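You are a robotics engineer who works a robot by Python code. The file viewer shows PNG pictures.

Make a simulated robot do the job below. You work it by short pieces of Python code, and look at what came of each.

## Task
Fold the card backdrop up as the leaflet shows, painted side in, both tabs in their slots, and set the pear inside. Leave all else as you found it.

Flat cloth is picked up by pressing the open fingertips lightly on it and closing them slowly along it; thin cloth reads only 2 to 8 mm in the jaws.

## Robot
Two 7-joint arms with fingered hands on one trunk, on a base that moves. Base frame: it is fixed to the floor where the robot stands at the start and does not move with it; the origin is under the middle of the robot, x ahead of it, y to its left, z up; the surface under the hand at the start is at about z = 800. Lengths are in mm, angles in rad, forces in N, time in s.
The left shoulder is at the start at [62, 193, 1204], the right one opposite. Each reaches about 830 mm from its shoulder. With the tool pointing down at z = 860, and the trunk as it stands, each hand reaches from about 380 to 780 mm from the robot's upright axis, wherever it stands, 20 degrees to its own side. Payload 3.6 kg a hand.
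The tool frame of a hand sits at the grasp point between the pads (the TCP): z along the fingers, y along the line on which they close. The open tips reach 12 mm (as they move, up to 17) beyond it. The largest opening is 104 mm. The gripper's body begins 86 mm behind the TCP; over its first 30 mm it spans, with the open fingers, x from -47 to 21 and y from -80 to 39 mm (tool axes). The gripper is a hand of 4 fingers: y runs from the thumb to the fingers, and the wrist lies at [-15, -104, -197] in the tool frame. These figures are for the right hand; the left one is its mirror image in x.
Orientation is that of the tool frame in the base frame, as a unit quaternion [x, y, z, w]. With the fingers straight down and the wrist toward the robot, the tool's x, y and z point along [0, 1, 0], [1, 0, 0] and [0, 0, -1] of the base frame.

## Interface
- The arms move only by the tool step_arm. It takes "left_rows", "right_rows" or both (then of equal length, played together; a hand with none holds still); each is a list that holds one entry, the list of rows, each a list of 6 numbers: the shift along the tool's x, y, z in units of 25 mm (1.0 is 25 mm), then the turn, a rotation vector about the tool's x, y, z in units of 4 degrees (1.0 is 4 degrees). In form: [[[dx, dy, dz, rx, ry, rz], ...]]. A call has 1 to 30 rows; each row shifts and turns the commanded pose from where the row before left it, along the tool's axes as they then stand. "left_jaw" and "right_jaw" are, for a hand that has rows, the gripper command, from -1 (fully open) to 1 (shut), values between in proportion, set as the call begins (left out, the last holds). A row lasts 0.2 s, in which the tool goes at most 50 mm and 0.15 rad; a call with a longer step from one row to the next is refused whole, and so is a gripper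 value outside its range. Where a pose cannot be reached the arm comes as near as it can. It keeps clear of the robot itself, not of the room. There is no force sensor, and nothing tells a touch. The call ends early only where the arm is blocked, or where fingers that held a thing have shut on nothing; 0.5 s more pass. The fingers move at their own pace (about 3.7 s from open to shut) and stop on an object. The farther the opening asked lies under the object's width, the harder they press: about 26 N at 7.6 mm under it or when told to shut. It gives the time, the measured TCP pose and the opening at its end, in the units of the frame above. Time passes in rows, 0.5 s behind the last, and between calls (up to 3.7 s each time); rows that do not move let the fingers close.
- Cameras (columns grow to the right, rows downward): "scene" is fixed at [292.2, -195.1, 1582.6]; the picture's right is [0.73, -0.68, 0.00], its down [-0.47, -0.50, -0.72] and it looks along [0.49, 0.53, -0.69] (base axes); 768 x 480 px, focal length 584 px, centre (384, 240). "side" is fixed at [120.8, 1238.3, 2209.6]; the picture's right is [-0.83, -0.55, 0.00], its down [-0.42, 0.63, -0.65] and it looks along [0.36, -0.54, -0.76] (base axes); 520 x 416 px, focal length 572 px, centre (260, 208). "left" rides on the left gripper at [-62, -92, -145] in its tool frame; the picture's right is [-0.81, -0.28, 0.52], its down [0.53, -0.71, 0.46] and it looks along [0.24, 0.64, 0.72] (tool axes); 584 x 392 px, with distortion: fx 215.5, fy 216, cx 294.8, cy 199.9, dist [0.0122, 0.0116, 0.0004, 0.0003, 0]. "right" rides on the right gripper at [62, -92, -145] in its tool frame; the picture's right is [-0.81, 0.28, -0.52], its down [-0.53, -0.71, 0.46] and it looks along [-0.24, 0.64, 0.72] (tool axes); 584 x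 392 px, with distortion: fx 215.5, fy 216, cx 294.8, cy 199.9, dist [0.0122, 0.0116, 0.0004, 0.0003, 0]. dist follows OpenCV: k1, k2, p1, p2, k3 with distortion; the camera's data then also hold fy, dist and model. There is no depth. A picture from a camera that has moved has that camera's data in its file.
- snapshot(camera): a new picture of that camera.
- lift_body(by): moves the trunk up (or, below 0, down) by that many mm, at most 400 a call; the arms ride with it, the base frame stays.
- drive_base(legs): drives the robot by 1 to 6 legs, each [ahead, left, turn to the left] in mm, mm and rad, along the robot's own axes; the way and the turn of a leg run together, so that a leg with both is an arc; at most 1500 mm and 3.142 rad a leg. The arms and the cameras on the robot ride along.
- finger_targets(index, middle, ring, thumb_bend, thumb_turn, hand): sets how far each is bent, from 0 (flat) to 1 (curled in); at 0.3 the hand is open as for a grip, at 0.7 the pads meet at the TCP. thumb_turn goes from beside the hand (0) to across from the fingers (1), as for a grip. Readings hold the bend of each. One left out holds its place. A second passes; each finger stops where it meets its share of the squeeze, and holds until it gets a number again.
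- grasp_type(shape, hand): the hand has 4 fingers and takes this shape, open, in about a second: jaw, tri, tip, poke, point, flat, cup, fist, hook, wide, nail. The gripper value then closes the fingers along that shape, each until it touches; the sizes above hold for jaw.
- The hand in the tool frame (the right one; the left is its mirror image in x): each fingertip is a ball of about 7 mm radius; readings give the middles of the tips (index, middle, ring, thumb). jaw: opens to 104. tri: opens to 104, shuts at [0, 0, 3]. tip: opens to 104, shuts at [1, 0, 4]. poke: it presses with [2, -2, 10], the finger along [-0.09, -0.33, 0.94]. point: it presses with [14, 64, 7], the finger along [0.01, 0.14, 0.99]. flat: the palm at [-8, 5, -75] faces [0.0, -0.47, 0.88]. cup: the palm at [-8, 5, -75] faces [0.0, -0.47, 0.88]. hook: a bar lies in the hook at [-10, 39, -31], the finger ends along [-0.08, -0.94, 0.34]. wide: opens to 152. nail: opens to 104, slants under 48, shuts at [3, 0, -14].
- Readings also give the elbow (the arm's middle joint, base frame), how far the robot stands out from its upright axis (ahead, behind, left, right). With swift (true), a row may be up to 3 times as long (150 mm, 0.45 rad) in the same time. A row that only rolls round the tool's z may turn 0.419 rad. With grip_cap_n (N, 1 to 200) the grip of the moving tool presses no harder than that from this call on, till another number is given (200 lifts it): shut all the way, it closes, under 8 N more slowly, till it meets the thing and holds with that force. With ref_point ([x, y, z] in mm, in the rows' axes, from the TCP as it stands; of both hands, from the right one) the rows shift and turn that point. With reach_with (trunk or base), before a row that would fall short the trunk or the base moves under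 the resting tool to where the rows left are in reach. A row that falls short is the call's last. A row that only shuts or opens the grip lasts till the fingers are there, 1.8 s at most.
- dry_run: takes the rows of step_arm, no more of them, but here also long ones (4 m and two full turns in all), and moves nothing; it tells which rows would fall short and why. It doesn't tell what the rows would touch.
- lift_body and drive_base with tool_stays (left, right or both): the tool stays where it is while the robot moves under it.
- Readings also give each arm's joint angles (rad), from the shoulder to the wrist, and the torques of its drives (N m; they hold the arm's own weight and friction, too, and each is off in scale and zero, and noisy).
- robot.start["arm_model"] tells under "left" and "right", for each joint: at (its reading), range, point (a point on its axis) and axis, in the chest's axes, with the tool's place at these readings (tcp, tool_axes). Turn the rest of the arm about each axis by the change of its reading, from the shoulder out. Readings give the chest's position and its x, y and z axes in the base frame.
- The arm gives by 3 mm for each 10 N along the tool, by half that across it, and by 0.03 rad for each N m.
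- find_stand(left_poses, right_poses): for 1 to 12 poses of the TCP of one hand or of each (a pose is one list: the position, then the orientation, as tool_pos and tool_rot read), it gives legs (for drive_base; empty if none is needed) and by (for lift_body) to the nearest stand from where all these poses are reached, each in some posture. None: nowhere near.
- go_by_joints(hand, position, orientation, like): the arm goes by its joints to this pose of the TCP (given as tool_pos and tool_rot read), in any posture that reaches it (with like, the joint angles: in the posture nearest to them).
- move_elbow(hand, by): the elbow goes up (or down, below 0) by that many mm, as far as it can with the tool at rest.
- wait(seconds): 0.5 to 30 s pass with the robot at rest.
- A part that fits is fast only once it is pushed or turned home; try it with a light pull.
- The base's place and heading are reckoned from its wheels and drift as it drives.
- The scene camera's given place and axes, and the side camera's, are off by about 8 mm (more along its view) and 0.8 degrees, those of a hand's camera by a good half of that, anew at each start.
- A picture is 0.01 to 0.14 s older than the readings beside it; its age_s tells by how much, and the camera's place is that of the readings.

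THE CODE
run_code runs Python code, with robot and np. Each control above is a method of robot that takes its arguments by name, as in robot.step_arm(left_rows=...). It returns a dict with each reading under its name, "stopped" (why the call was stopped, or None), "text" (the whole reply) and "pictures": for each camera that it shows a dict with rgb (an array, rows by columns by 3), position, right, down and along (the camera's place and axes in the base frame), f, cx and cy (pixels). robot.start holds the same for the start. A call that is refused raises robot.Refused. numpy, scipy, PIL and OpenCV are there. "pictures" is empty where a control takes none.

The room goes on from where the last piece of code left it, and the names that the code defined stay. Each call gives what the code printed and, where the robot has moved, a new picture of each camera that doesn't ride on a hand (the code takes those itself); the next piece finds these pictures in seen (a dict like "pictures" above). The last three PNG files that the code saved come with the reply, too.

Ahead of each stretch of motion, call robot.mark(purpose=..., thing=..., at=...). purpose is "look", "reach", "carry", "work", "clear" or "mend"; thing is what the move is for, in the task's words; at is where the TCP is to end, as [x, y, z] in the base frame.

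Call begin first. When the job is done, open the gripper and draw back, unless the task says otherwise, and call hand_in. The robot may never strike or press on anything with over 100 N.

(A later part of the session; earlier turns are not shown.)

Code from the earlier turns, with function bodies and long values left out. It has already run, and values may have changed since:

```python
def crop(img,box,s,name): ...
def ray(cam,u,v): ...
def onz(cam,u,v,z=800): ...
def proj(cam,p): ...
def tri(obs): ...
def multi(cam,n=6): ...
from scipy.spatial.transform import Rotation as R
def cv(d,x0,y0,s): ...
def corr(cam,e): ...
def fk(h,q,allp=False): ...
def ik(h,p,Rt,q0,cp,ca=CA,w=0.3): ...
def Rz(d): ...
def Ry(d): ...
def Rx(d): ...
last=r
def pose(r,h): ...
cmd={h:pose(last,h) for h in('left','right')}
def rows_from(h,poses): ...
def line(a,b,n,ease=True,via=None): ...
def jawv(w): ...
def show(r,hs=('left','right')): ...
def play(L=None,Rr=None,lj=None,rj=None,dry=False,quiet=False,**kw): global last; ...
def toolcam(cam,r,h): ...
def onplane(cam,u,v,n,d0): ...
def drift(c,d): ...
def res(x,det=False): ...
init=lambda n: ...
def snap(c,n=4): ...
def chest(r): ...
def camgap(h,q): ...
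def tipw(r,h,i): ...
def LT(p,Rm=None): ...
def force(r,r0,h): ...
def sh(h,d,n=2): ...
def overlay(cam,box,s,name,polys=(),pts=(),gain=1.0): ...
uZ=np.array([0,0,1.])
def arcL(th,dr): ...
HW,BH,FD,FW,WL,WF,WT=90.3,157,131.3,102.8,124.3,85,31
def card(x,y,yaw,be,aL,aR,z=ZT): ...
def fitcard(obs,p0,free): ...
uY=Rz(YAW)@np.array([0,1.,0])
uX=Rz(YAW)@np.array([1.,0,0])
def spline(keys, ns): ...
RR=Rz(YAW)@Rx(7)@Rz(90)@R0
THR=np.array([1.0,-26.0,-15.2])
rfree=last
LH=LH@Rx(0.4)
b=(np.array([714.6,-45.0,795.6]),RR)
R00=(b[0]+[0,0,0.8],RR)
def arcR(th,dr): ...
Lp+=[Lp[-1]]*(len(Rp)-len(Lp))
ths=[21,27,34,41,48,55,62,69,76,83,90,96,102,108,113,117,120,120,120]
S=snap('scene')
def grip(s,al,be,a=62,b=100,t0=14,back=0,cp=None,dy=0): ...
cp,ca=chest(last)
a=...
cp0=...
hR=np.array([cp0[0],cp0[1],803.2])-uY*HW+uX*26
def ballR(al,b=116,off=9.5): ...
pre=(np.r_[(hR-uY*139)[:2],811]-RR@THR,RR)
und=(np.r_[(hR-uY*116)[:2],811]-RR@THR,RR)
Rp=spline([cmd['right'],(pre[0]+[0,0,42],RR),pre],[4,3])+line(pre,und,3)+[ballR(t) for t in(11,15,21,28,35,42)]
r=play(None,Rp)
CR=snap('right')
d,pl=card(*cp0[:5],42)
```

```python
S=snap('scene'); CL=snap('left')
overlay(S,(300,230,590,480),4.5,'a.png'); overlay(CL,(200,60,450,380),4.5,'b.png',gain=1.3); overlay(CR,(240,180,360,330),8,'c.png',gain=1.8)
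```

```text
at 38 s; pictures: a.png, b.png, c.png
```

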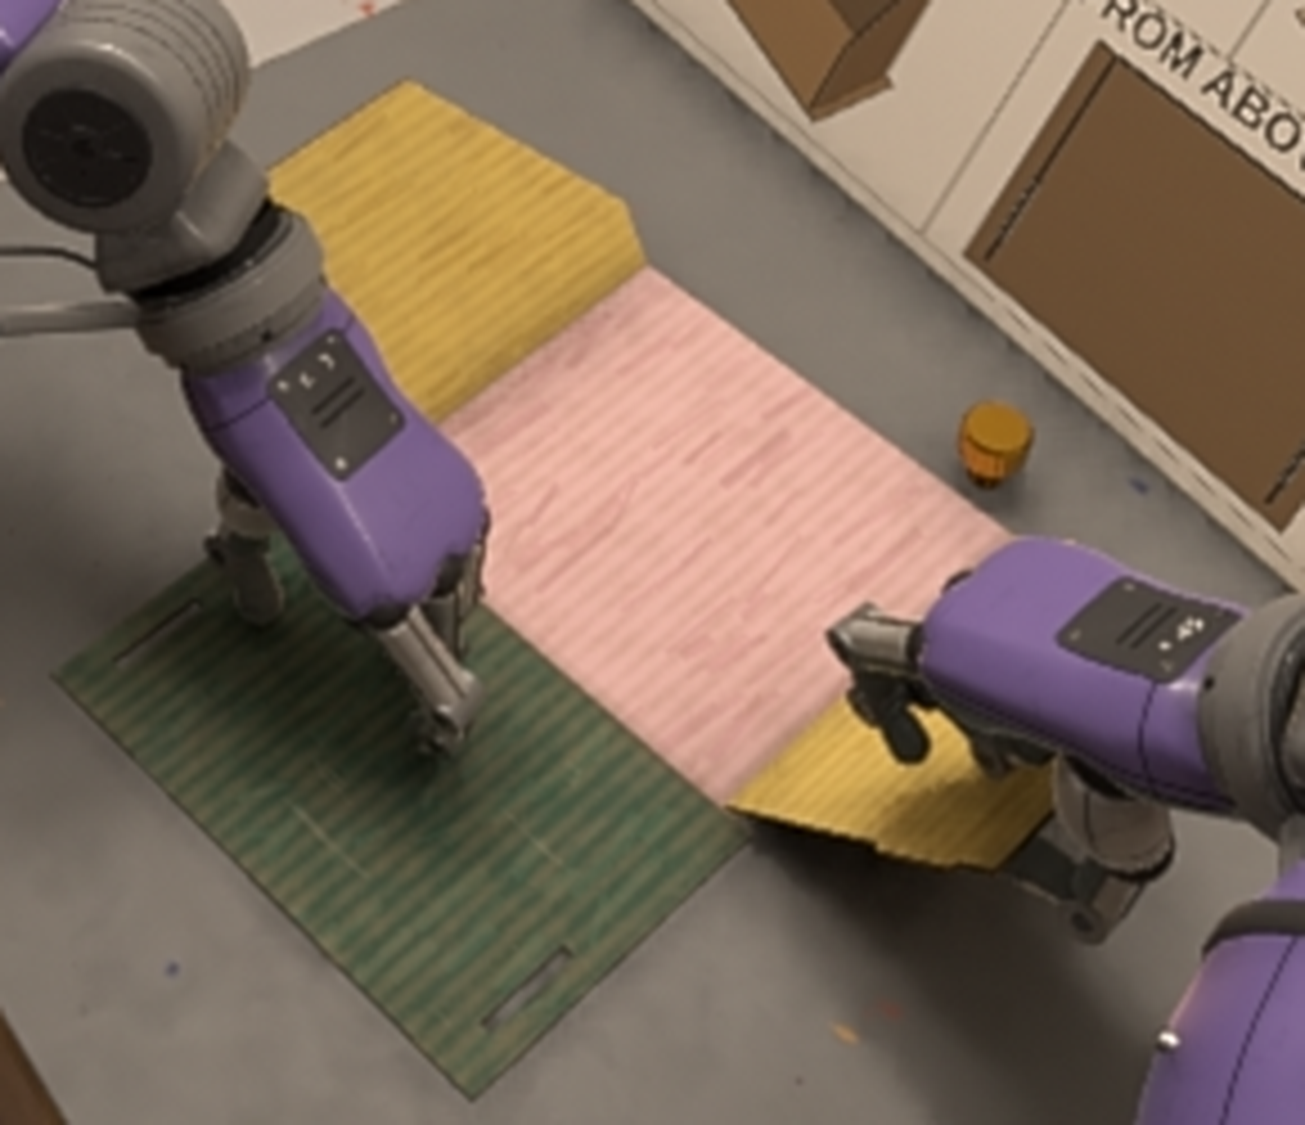

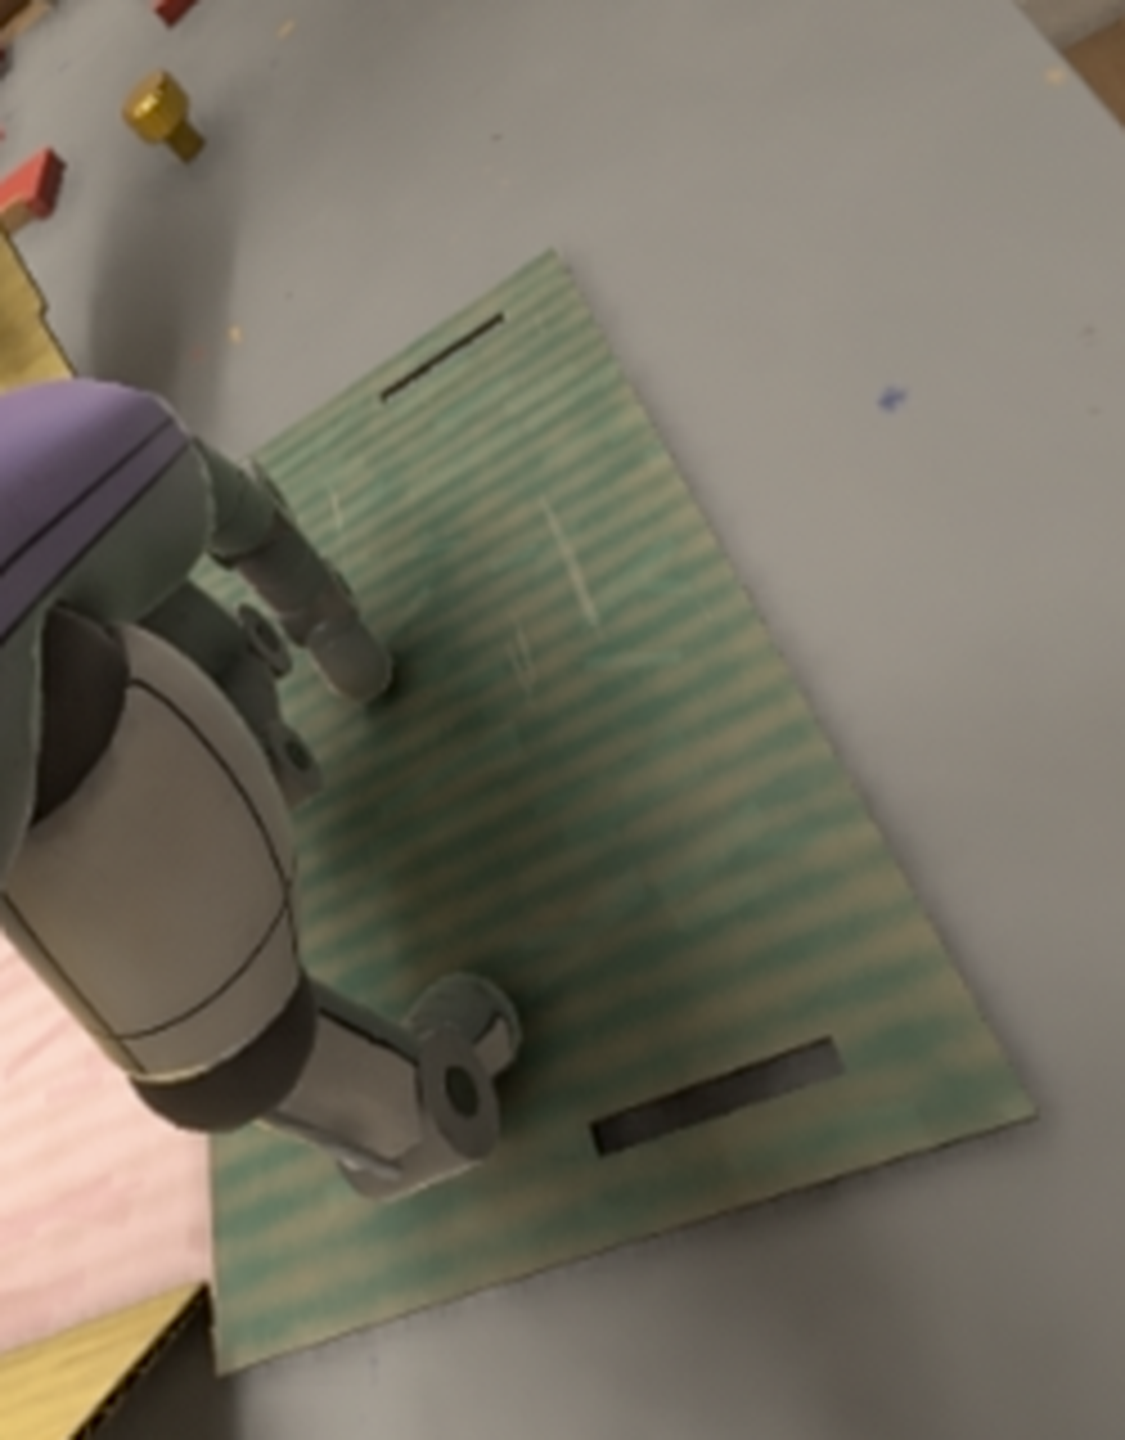

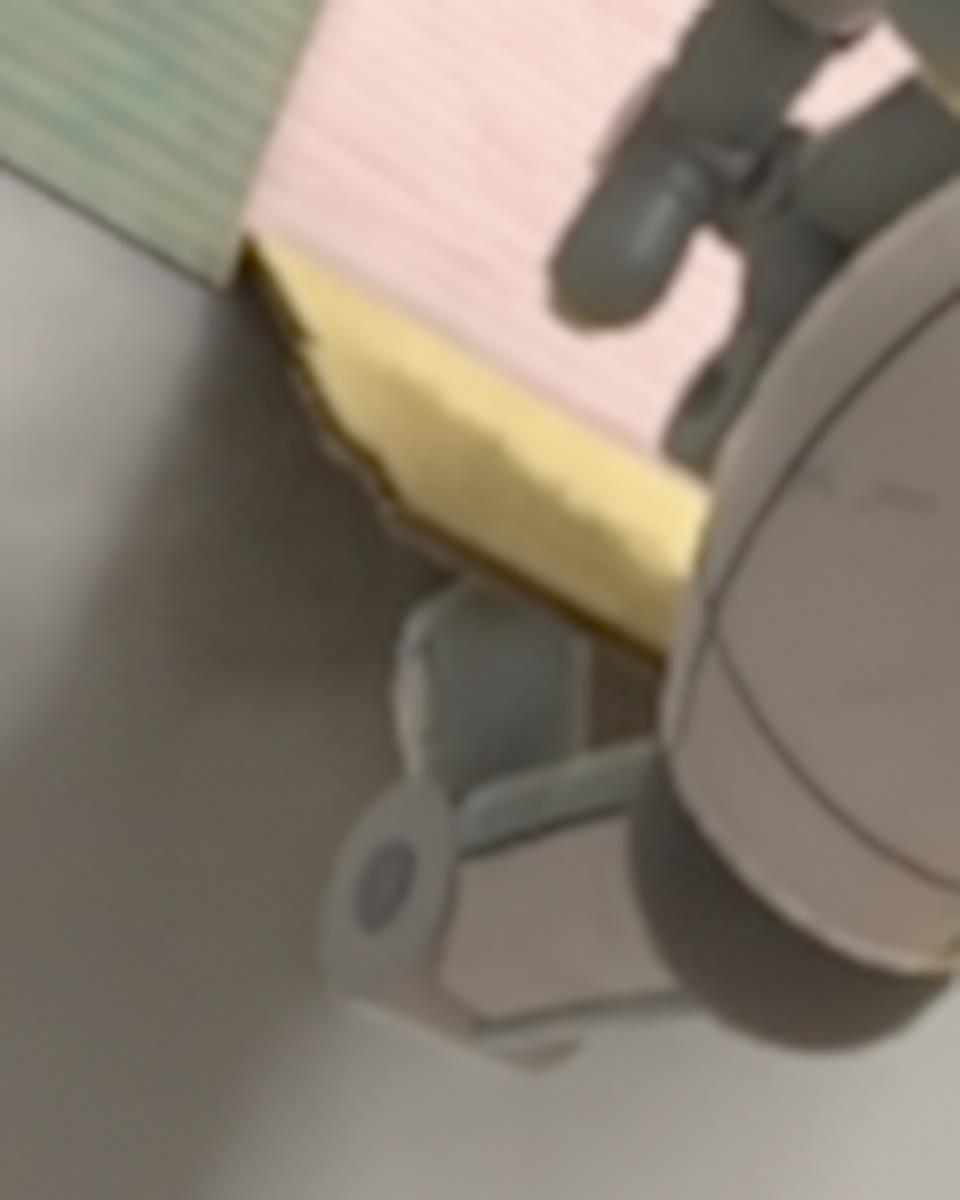

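```python
cp0=fitcard([(S,cv({'fl_NL':(52,674),'fl_NR':(473,1098),'bk_TL':(648,264),'wL_mid':(409,81),'wL_top':(624,201),'bk_BR':(723,806),'wR_bot':(995,866)},300,230,4.5)),
 (CL,cv({'fl_NR':(555,247),'fl_NL':(1037,1112),'fl_FL':(218,1375)},200,60,4.5)),(CR,cv({'bk_BR':(243,228),'wR_bot':(408,503),'fl_FR':(222,285)},240,180,8))],cp0,[0,1,2,3,4,5])
YAW=cp0[2]; uY=Rz(YAW)@np.array([0,1.,0]); uX=Rz(YAW)@np.array([1.,0,0])
h0=np.array([cp0[0],cp0[1],803.2])-uY*HW
t=tipw(last,'right',3)-h0; A=np.radians(cp0[5])
print('a',t@uX,'b',t@(-uY*np.cos(A)+uZ*np.sin(A)),'off',-t@(uY*np.sin(A)+uZ*np.cos(A)))
print(tri([(S,300+723/4.5,230+806/4.5),(CR,240+243/8,180+228/8)]),tri([(S,300+995/4.5,230+866/4.5),(CR,240+408/8,180+503/8)]))
hR=h0+uX*22
print(cmd['right'][0],ballR(42)[0])
```

```text
fit [694.29 153.58   0.07   0.23  60.4   41.17] rms 0.46
a 17.122837013863702 b 118.19959547445856 off 9.696096195681662
(array([694.19,  64.28, 801.86]), [array([-0.1,  0.2]), array([ 0.3, -0. ])]) (array([694.83, -29.86, 884.68]), [array([-0.2,  0.4]), array([0.9, 0. ])])
[716.1   -7.93 860.84] [718.22  -1.63 860.84]
at 38 s; pictures: none, as the robot has not moved
```

```python
hR=h0+uX*20
d0=cmd['right'][0]-ballR(42)[0]
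Rp=[]
for t in (46,53,61,69,77,85,93,101,108,114,118,120):
    p,Rm=ballR(t,b=np.interp(t,[42,120],[116,114])); Rp.append((p+d0*max(0,1-(t-42)/25),Rm))
robot.mark(purpose='work',thing='card backdrop, right wing',at=Rp[-1][0].tolist())
r=play(None,Rp)
CR=snap('right'); d,pl=card(*cp0[:5],119)
overlay(CR,(100,20,450,392),3.3,'b.png',gain=1.3,polys=pl)
```

```text
left pos [635.7 186.6 807.4] err [1.7 0.6 4.1] roterr [ 0.82 -0.39  0.16] gap 62.2
   tips [[-0.6, 37.8, -3.4], [8.8, -2.5, -47.4], [25.3, -6.9, -55.6], [-0.3, -38.6, -4.5]] idx [638.47 148.9  810.81] thumb [631.89 225.02 811.88]
   q [1.354, 0.74, -1.365, 1.803, 1.384, -0.866, -0.578] tq [7.95, 0.67, 3.4, 2.21, 0.19, 0.8, -0.13]
right pos [717.  141.7 895.7] err [0.96 2.   1.94] roterr [-0.01 -0.13 -0.17] gap 36.1
   tips [[3.1, 24.9, -14.0], [-8.8, -2.9, -47.8], [-25.3, -6.3, -55.2], [2.0, -25.9, -15.1]] idx [714.51 164.79 912.62] thumb [714.2  114.22 907.53]
   q [1.155, 0.304, -0.599, 1.517, 1.25, -1.464, -0.857] tq [13.52, -0.62, 4.85, 3.22, 0.63, 0.39, 0.12]
at 41 s; pictures: scene, side, b.png
```

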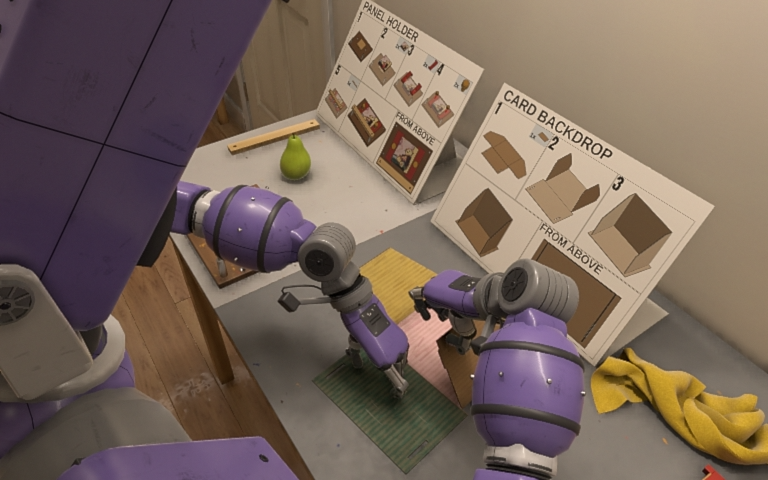

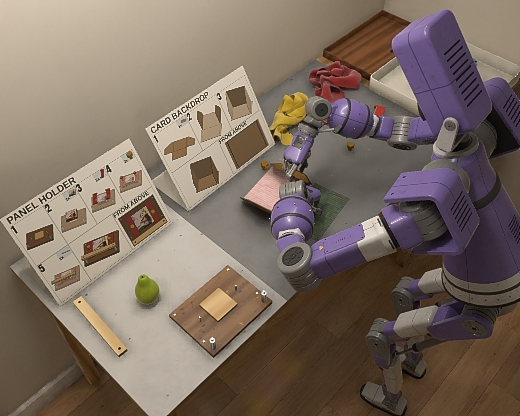

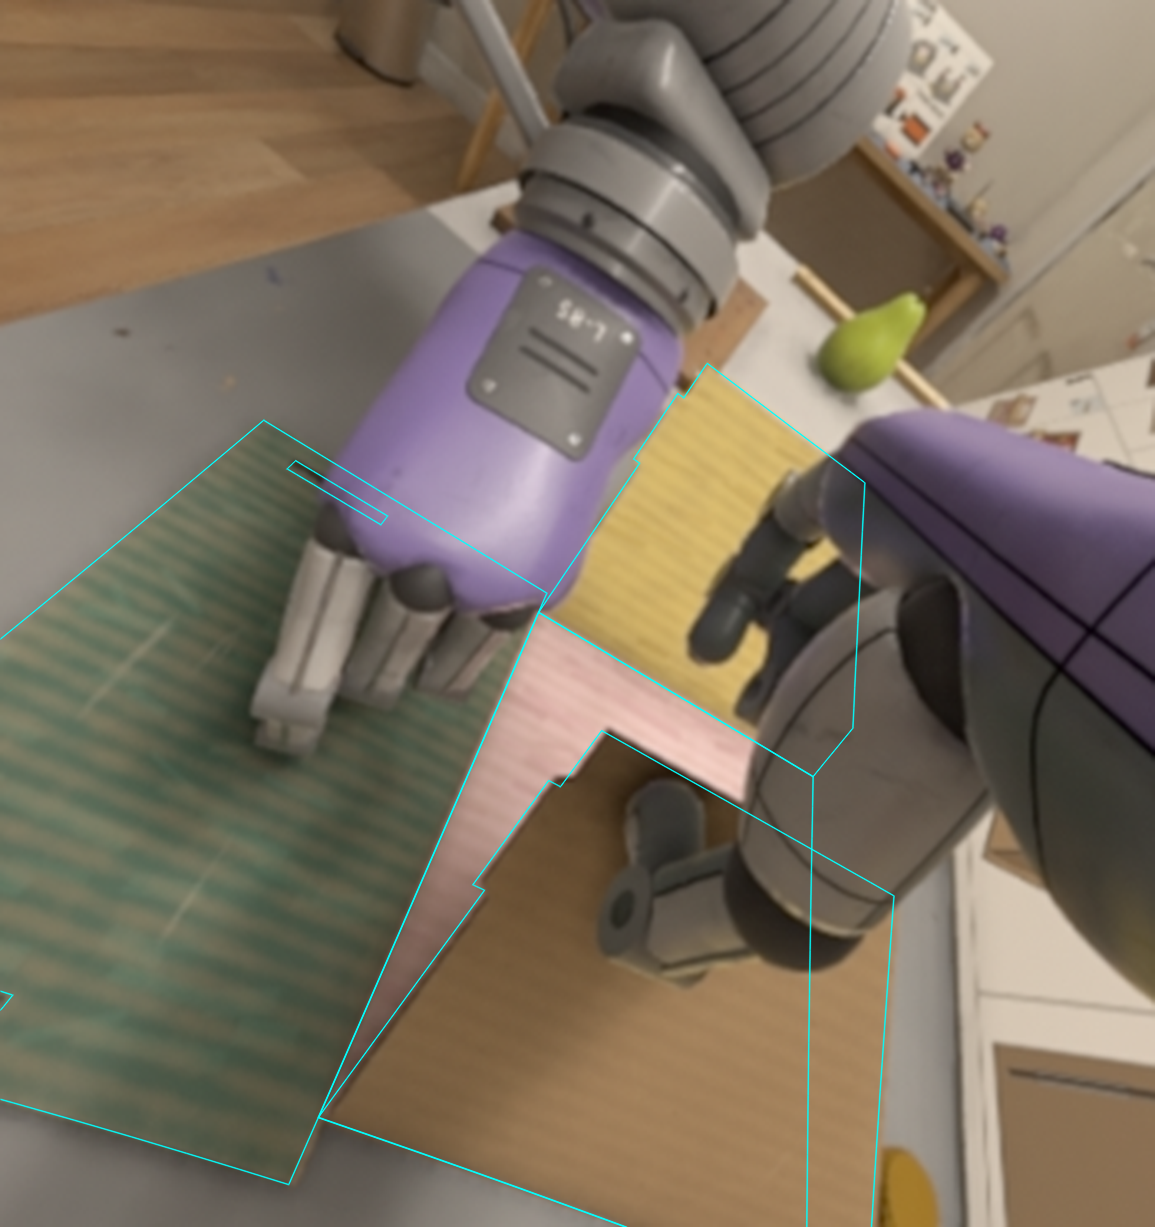

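```python
GA,GB,T0=70,96,8
def hov(s,back): return (grip(s,60,0,a=GA-6,b=GB,t0=0,back=back)[0],grip(s,72,0,t0=0)[1])
Rp=[ballR(t,b=115) for t in(115,105,93,81,70,62,57)]
robot.mark(purpose='clear',thing='card backdrop, right wing',at=Rp[-1][0].tolist())
k0=Rp[-1]
Rp2=spline([k0,(k0[0]+[0,-16,8],RR),(k0[0]+[10,-34,34],RR),hov(-1,50)],[2,3,6])
mid=R.from_matrix([LH,hov(1,50)[1]]).mean().as_matrix()
Lp2=spline([cmd['left'],(np.array([634,200,860.]),LH),(np.array([655,275,935.]),mid),hov(1,50)],[3,4,4])
print(hov(1,50)[0],hov(-1,50)[0],k0[0])
r=play(None,Rp,quiet=True)
robot.mark(purpose='reach',thing='card backdrop, both wings',at=hov(-1,50)[0].tolist())
r=play(Lp2,Rp2)
if not r['stopped']:
    r=robot.grasp_type(shape='jaw',hand='left'); r=robot.grasp_type(shape='jaw',hand='right'); last=r; show(r)
CL=snap('left'); CR=snap('right'); S=snap('scene'); d,pl=card(*cp0[:5],60)
overlay(CL,(150,0,584,392),3,'a.png',gain=1.2,polys=pl); overlay(CR,(0,0,434,392),3,'b.png',gain=1.2,polys=pl); overlay(S,(300,200,590,480),4.5,'c.png',polys=pl)
```

```text
[758.08 316.96 928.44] [758.5   -9.64 928.44] [716.19  20.33 881.55]
left pos [754.2 316.1 925.4] err [-3.88 -0.86 -3.04] roterr [-0.3  -0.15 -0.28] gap 62.1
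   tips [[-0.6, 37.8, -3.4], [8.8, -2.5, -47.4], [25.3, -6.9, -55.6], [0.9, -39.1, -3.6]] idx [753.43 281.28 940.5 ] thumb [755.26 354.35 916.54]
   q [1.478, 0.789, -1.045, 1.187, 2.133, -1.311, -1.41] tq [14.37, 4.42, 6.39, 2.68, 0.78, 0.27, 0.02]
right pos [759.1 -10.2 929.1] err [ 0.6  -0.56  0.66] roterr [ 0.06 -0.26  0.12] gap 36.4
   tips [[3.1, 24.9, -14.0], [-8.8, -2.9, -47.8], [-25.3, -6.3, -55.2], [2.0, -25.9, -15.1]] idx [755.84   9.12 950.11] thumb [757.17 -39.51 935.42]
   q [1.23, 0.492, -0.368, 1.192, 1.581, -1.634, -1.274] tq [14.77, 3.92, 5.15, 3.89, 0.8, 0.08, 0.12]
left pos [753.8 317.2 924.6] err [-4.28  0.24 -3.84] roterr [-0.19 -0.02 -0.19] gap 98.2
   tips [[-5.9, 58.0, 2.5], [11.2, 58.8, 4.0], [28.2, 59.3, 0.1], [0.4, -59.2, 2.1]] idx [747.78 261.33 940.33] thumb [754.32 372.79 904.13]
   q [1.478, 0.789, -1.047, 1.189, 2.131, -1.309, -1.408] tq [14.94, 3.78, 6.63, 2.58, 0.91, 0.24, -0.03]
right pos [759.1 -10.4 928.9] err [ 0.6  -0.76  0.46] roterr [-0.05 -0.15  0.13] gap 98.5
   tips [[4.9, 57.5, 2.7], [-10.8, 56.3, 4.8], [-26.6, 49.5, 1.9], [-0.3, -57.5, 2.7]] idx [753.96  45.12 944.03] thumb [759.65 -64.27 908.62]
   q [1.229, 0.492, -0.368, 1.192, 1.581, -1.634, -1.272] tq [14.74, 3.84, 5.01, 3.59, 0.94, 0.04, 0.16]
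at 47 s; pictures: scene, side, a.png, b.png, c.png
```

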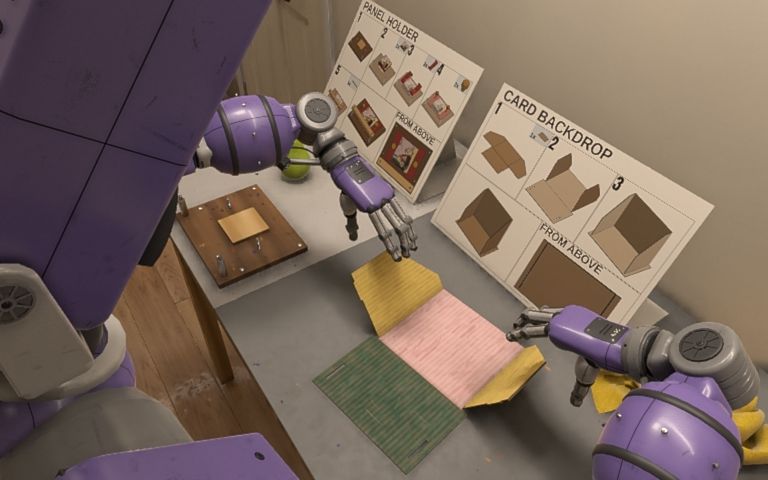

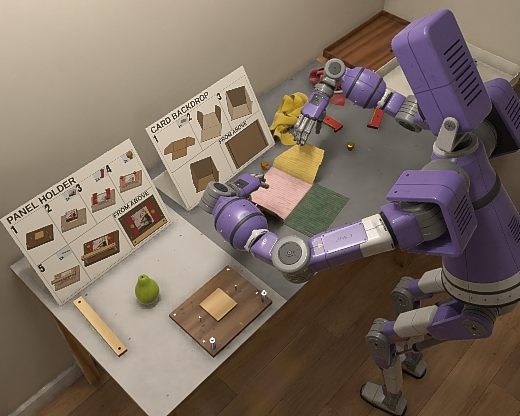

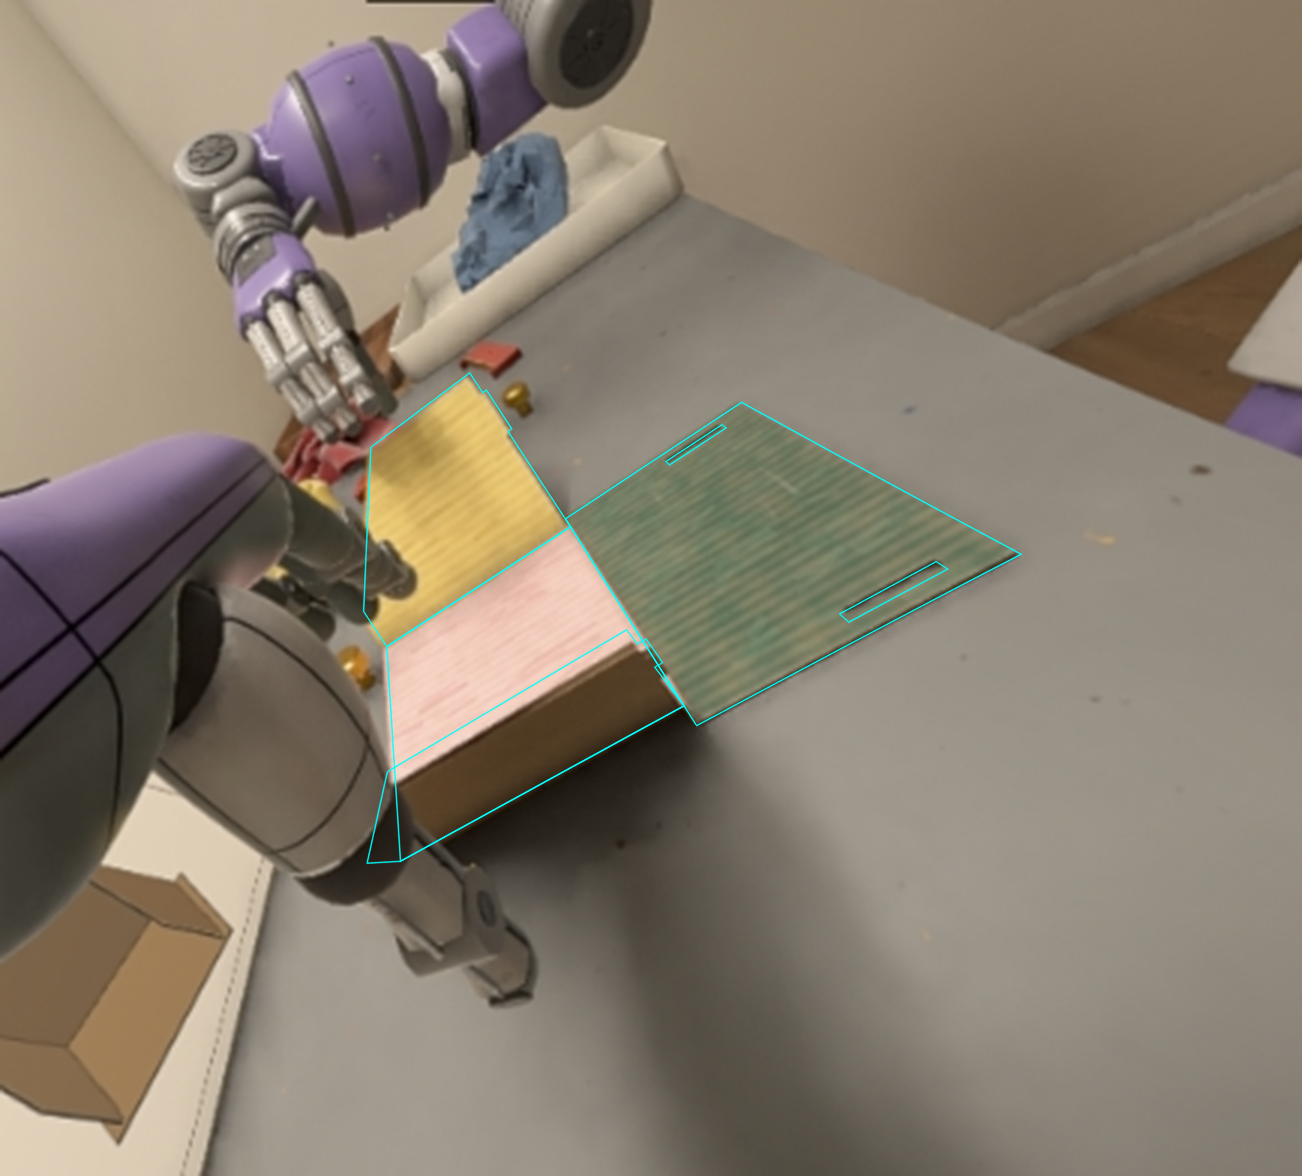

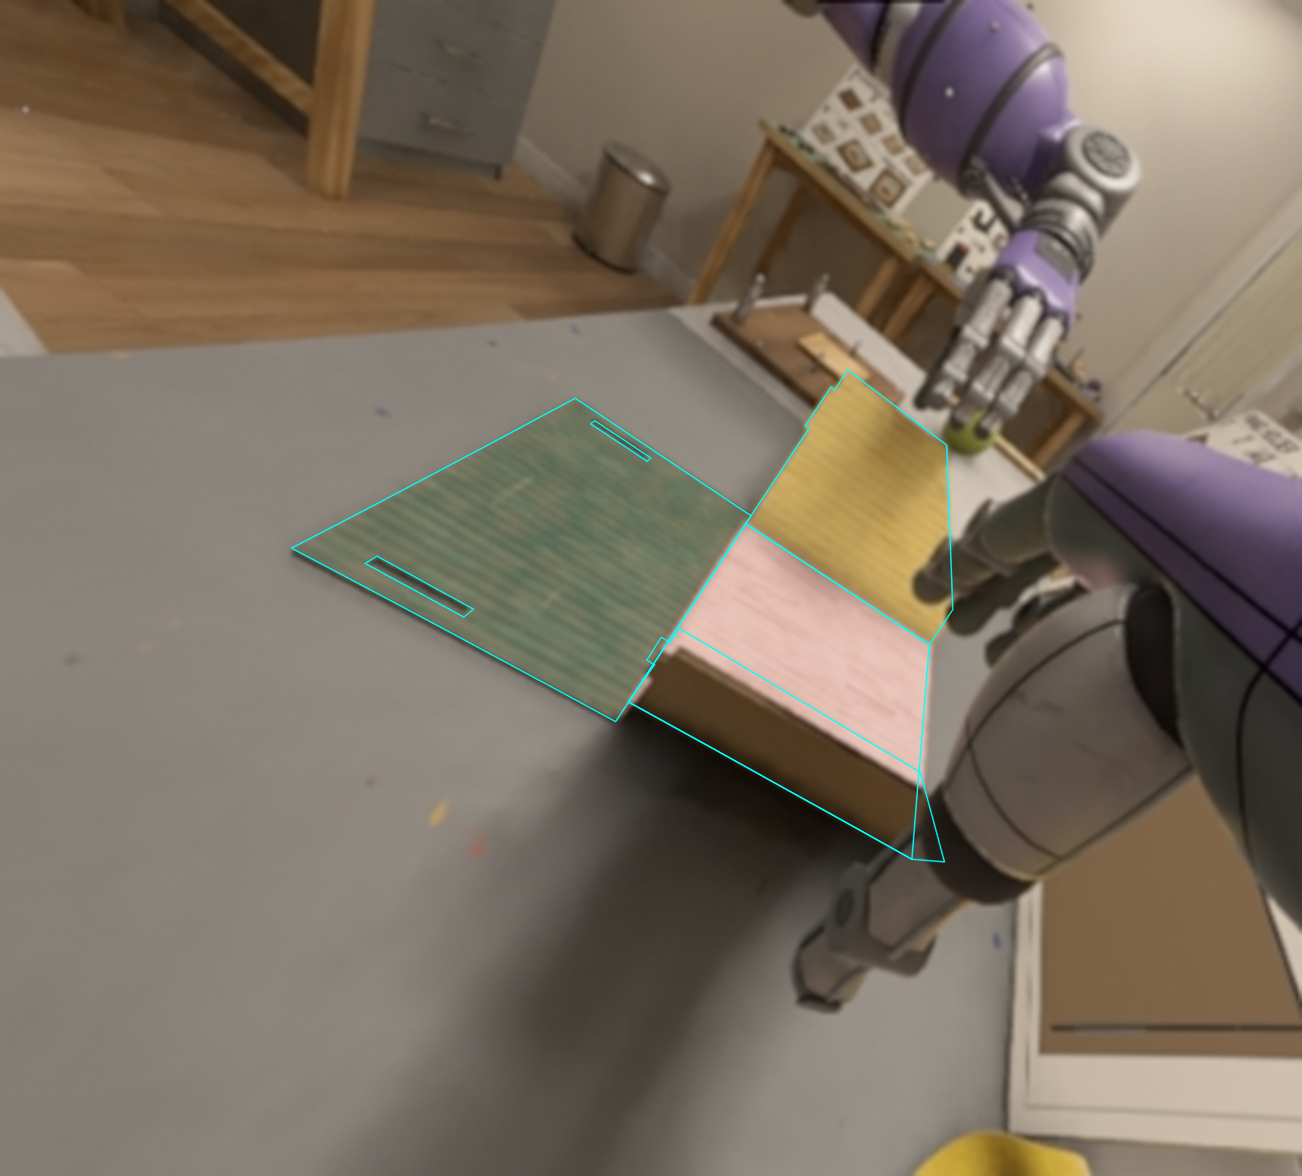

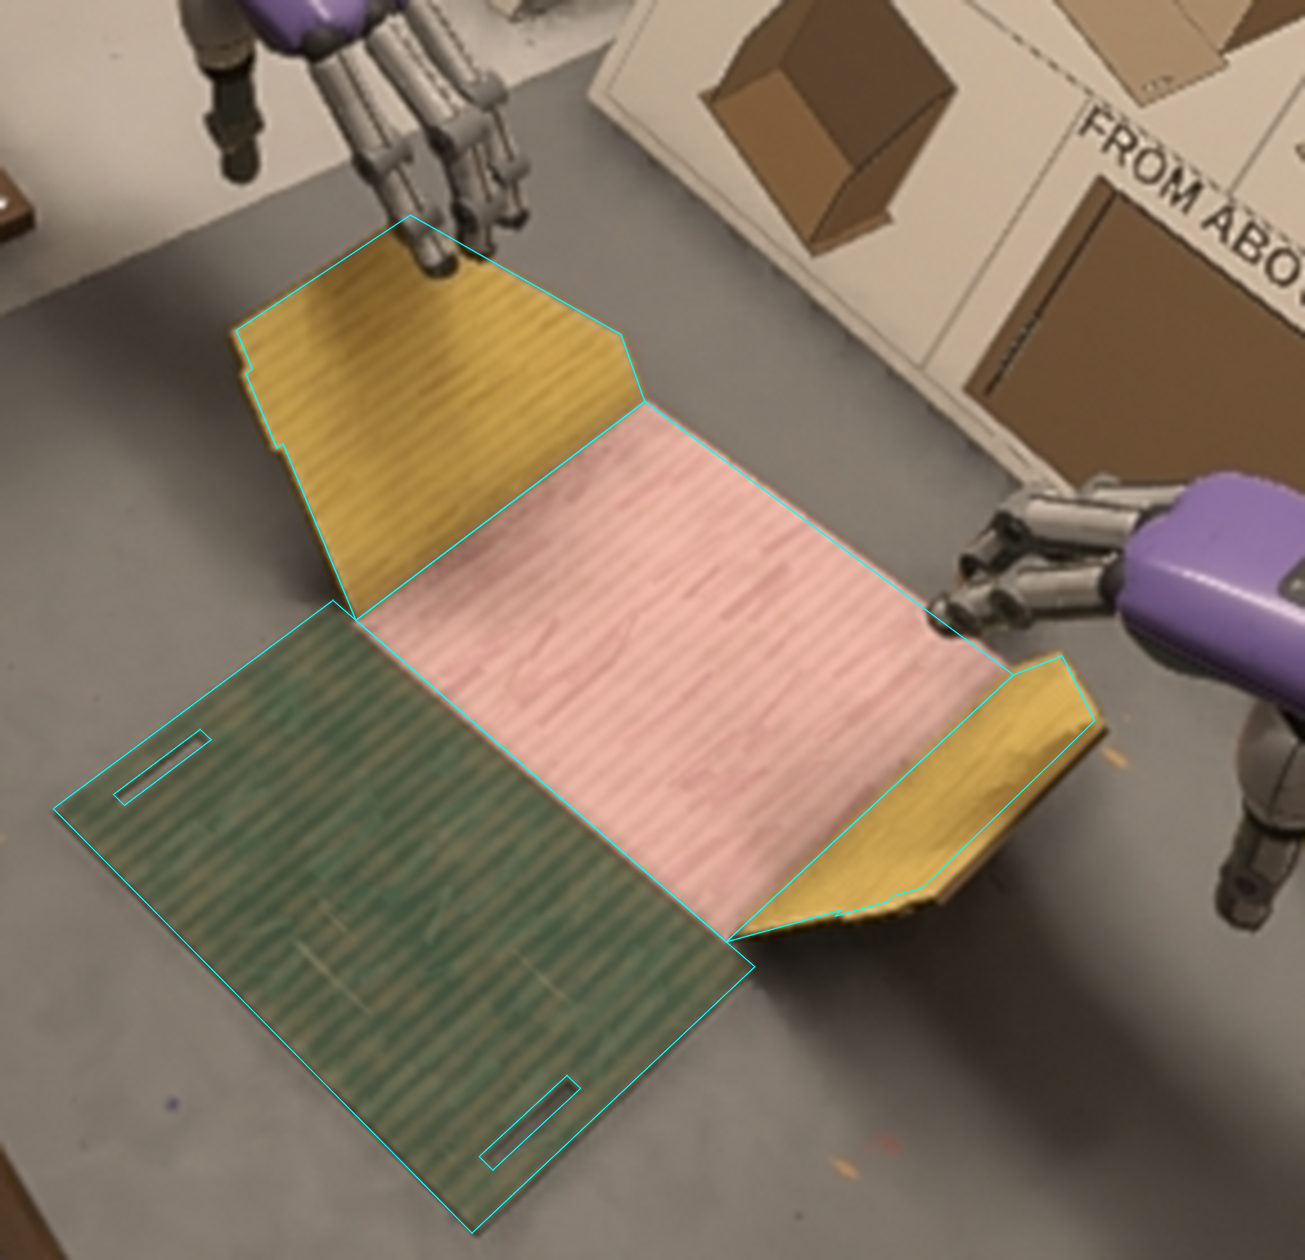

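```python
cp0[3]=0; cp0[4]=59.5; cp0[5]=58.8; cp0[0]+=0.3
OFF={'left':np.array([-3.0,0,-2.0]),'right':np.array([0.5,-0.5,0.0])}
def tg(h,g): return (g[0]-OFF[h],g[1])
def g1(s,al): return (grip(s,al,0,a=GA,b=GB+6,t0=0)[0],grip(s,66,0,t0=3)[1])
robot.mark(purpose='reach',thing='card backdrop, both wings',at=g1(-1,59)[0].tolist())
r=play(line(cmd['left'],tg('left',g1(1,59.5)),11),line(cmd['right'],tg('right',g1(-1,59)),11),lj=jawv(24),rj=jawv(24))
print(g1(1,59.5)[0],g1(-1,59)[0],r['chest position'])
CL=snap('left'); CR=snap('right'); d,pl=card(*cp0)
overlay(CL,(150,0,584,392),3,'a.png',gain=1.2,polys=pl); overlay(CR,(0,0,434,392),3,'b.png',gain=1.2,polys=pl)
```

```text
left pos [765.4 295.4 891.9] err [-2.   -0.34  0.01] roterr [0.1  0.19 0.05] gap 22.1
   tips [[-6.2, 18.5, 3.6], [10.6, 18.4, 4.2], [27.6, 20.4, 0.4], [0.3, -19.9, 2.8]] idx [759.08 277.15 896.42] thumb [765.48 312.46 881.27]
   q [1.443, 0.639, -1.019, 0.932, 2.182, -1.382, -1.543] tq [15.98, 3.95, 5.59, 3.28, 0.91, 0.12, 0.0]
right pos [765.6  11.6 890.6] err [1.33 0.26 1.17] roterr [ 0.37 -0.28 -0.19] gap 26.1
   tips [[6.7, 18.9, 3.8], [-11.1, 19.2, 3.6], [-27.0, 20.1, 0.6], [0.4, -19.9, 2.8]] idx [758.73  30.25 895.23] thumb [765.07  -5.38 879.86]
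   q [1.234, 0.403, -0.365, 0.969, 1.613, -1.62, -1.428] tq [14.63, 2.67, 4.35, 4.1, 0.94, -0.14, 0.17]
[764.4  295.74 889.89] [764.77  10.84 889.43] [255.7, 141.8, 1212.3]
at 50 s; pictures: scene, side, a.png, b.png
```

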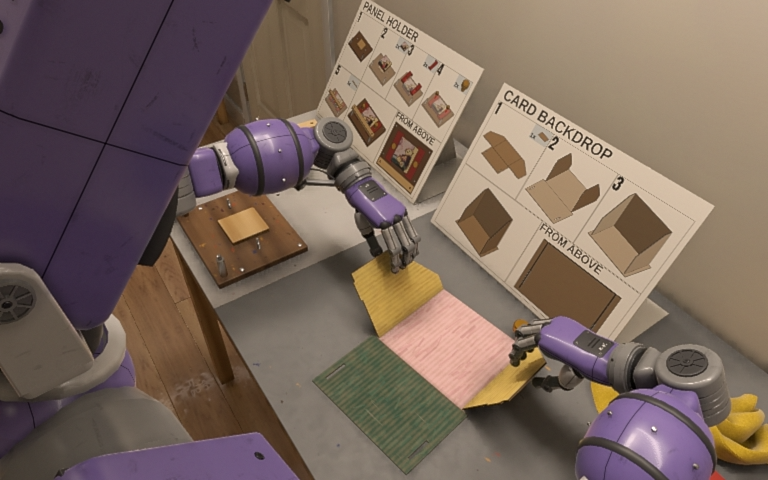

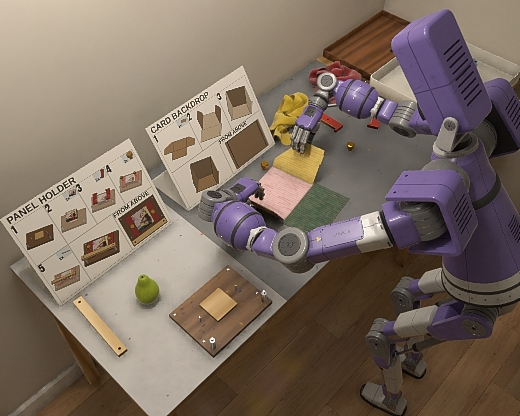

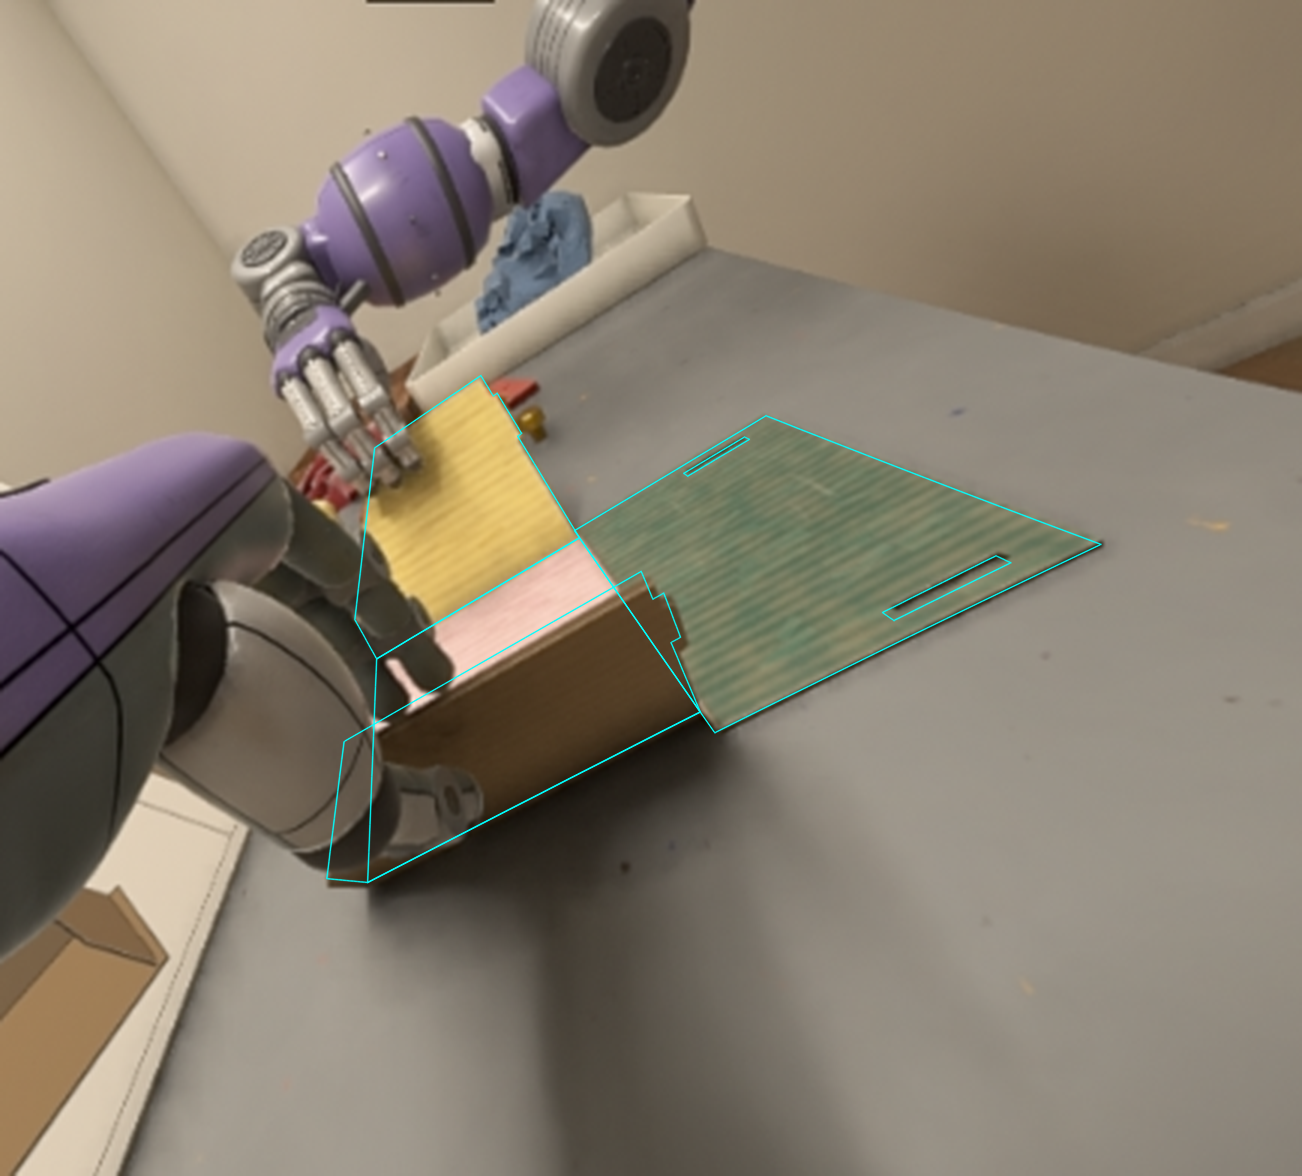

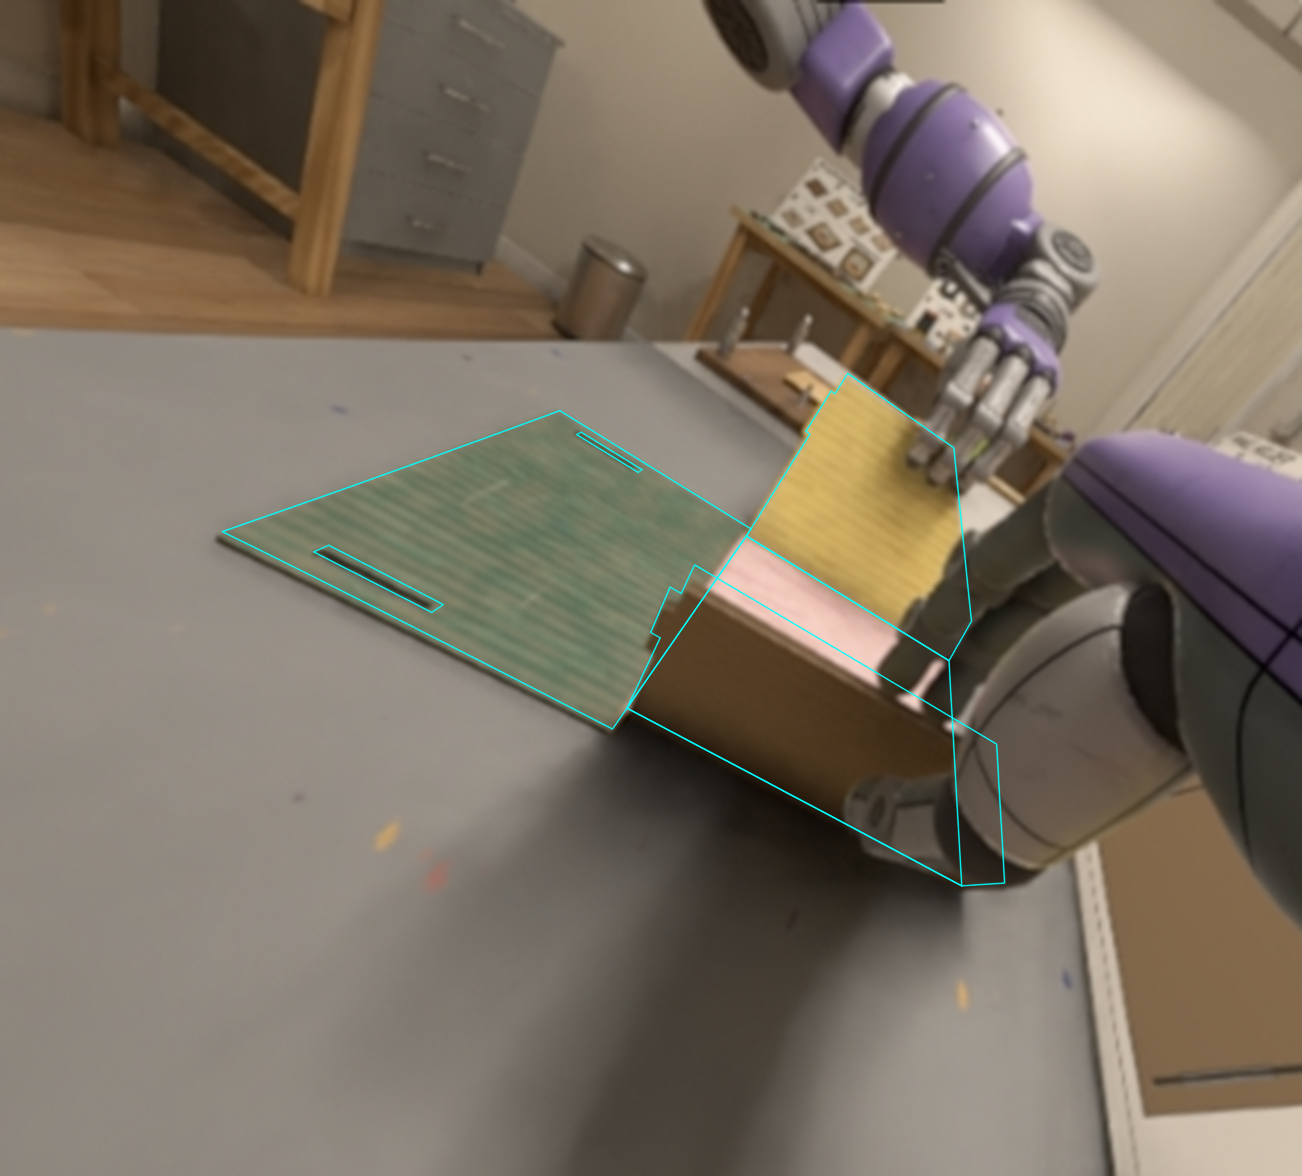

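```python
GA=67; HW=90.5
OFF={'left':np.array([-2.0,-0.3,0.0]),'right':np.array([1.0,0.3,1.2])}
def up(s,t):
    return (grip(s,59+31*t,0,a=70-3*min(1,2*t),b=GB+6*(1-t)+1.5*(1-t),t0=0)[0],grip(s,66+24*t,0,t0=3+5*t)[1])
ts=[0.6*t+0.4*(3*t*t-2*t**3) for t in np.arange(1,9)/8]
robot.mark(purpose='work',thing='card backdrop, both wings',at=up(-1,1)[0].tolist())
r=play([tg('left',up(1,t)) for t in ts],[tg('right',up(-1,t)) for t in ts],lj=jawv(13),rj=jawv(13))
print(up(1,1)[0],up(-1,1)[0],r['chest position'])
CL=snap('left'); CR=snap('right'); S=snap('scene'); d,pl=card(*cp0[:4],87,87)
overlay(CL,(150,0,584,392),3,'a.png',gain=1.2,polys=pl); overlay(CR,(0,0,434,392),3,'b.png',gain=1.2,polys=pl)
```

```text
STOPPED stopped in row 8 (left hand): the held thing left the tool; the commanded pose is now the measured one
left pos [761.3 244.5 900.1] err [-2.17  0.03  2.1 ] roterr [0.02 0.02 0.15] gap 12.4
   tips [[-6.0, 12.8, 3.8], [11.3, 13.4, 4.1], [27.4, 14.2, 0.7], [1.0, -17.2, 3.6]] idx [754.88 231.68 897.17] thumb [761.72 261.7  896.4 ]
   q [1.653, 0.539, -1.274, 1.108, 1.887, -1.325, -1.08] tq [16.85, 1.47, 6.64, 2.43, 0.78, 0.31, -0.07]
right pos [761.3  62.1 897.3] err [ 0.59 -0.77  0.5 ] roterr [ 0.12 -0.32  0.03] gap 13.4
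   tips [[6.3, 13.2, 5.1], [-11.5, 12.3, 4.5], [-26.8, 13.4, 0.9], [-0.2, -16.0, 3.4]] idx [754.35  75.3  893.12] thumb [761.07  46.11 893.87]
   q [1.37, 0.311, -0.611, 1.108, 1.326, -1.648, -1.047] tq [16.24, 0.23, 5.12, 3.16, 0.69, 0.07, 0.09]
[761.47 244.17 898.  ] [761.71  63.17 898.  ] [255.7, 141.6, 1212.1]
at 52 s; pictures: scene, side, a.png, b.png
```

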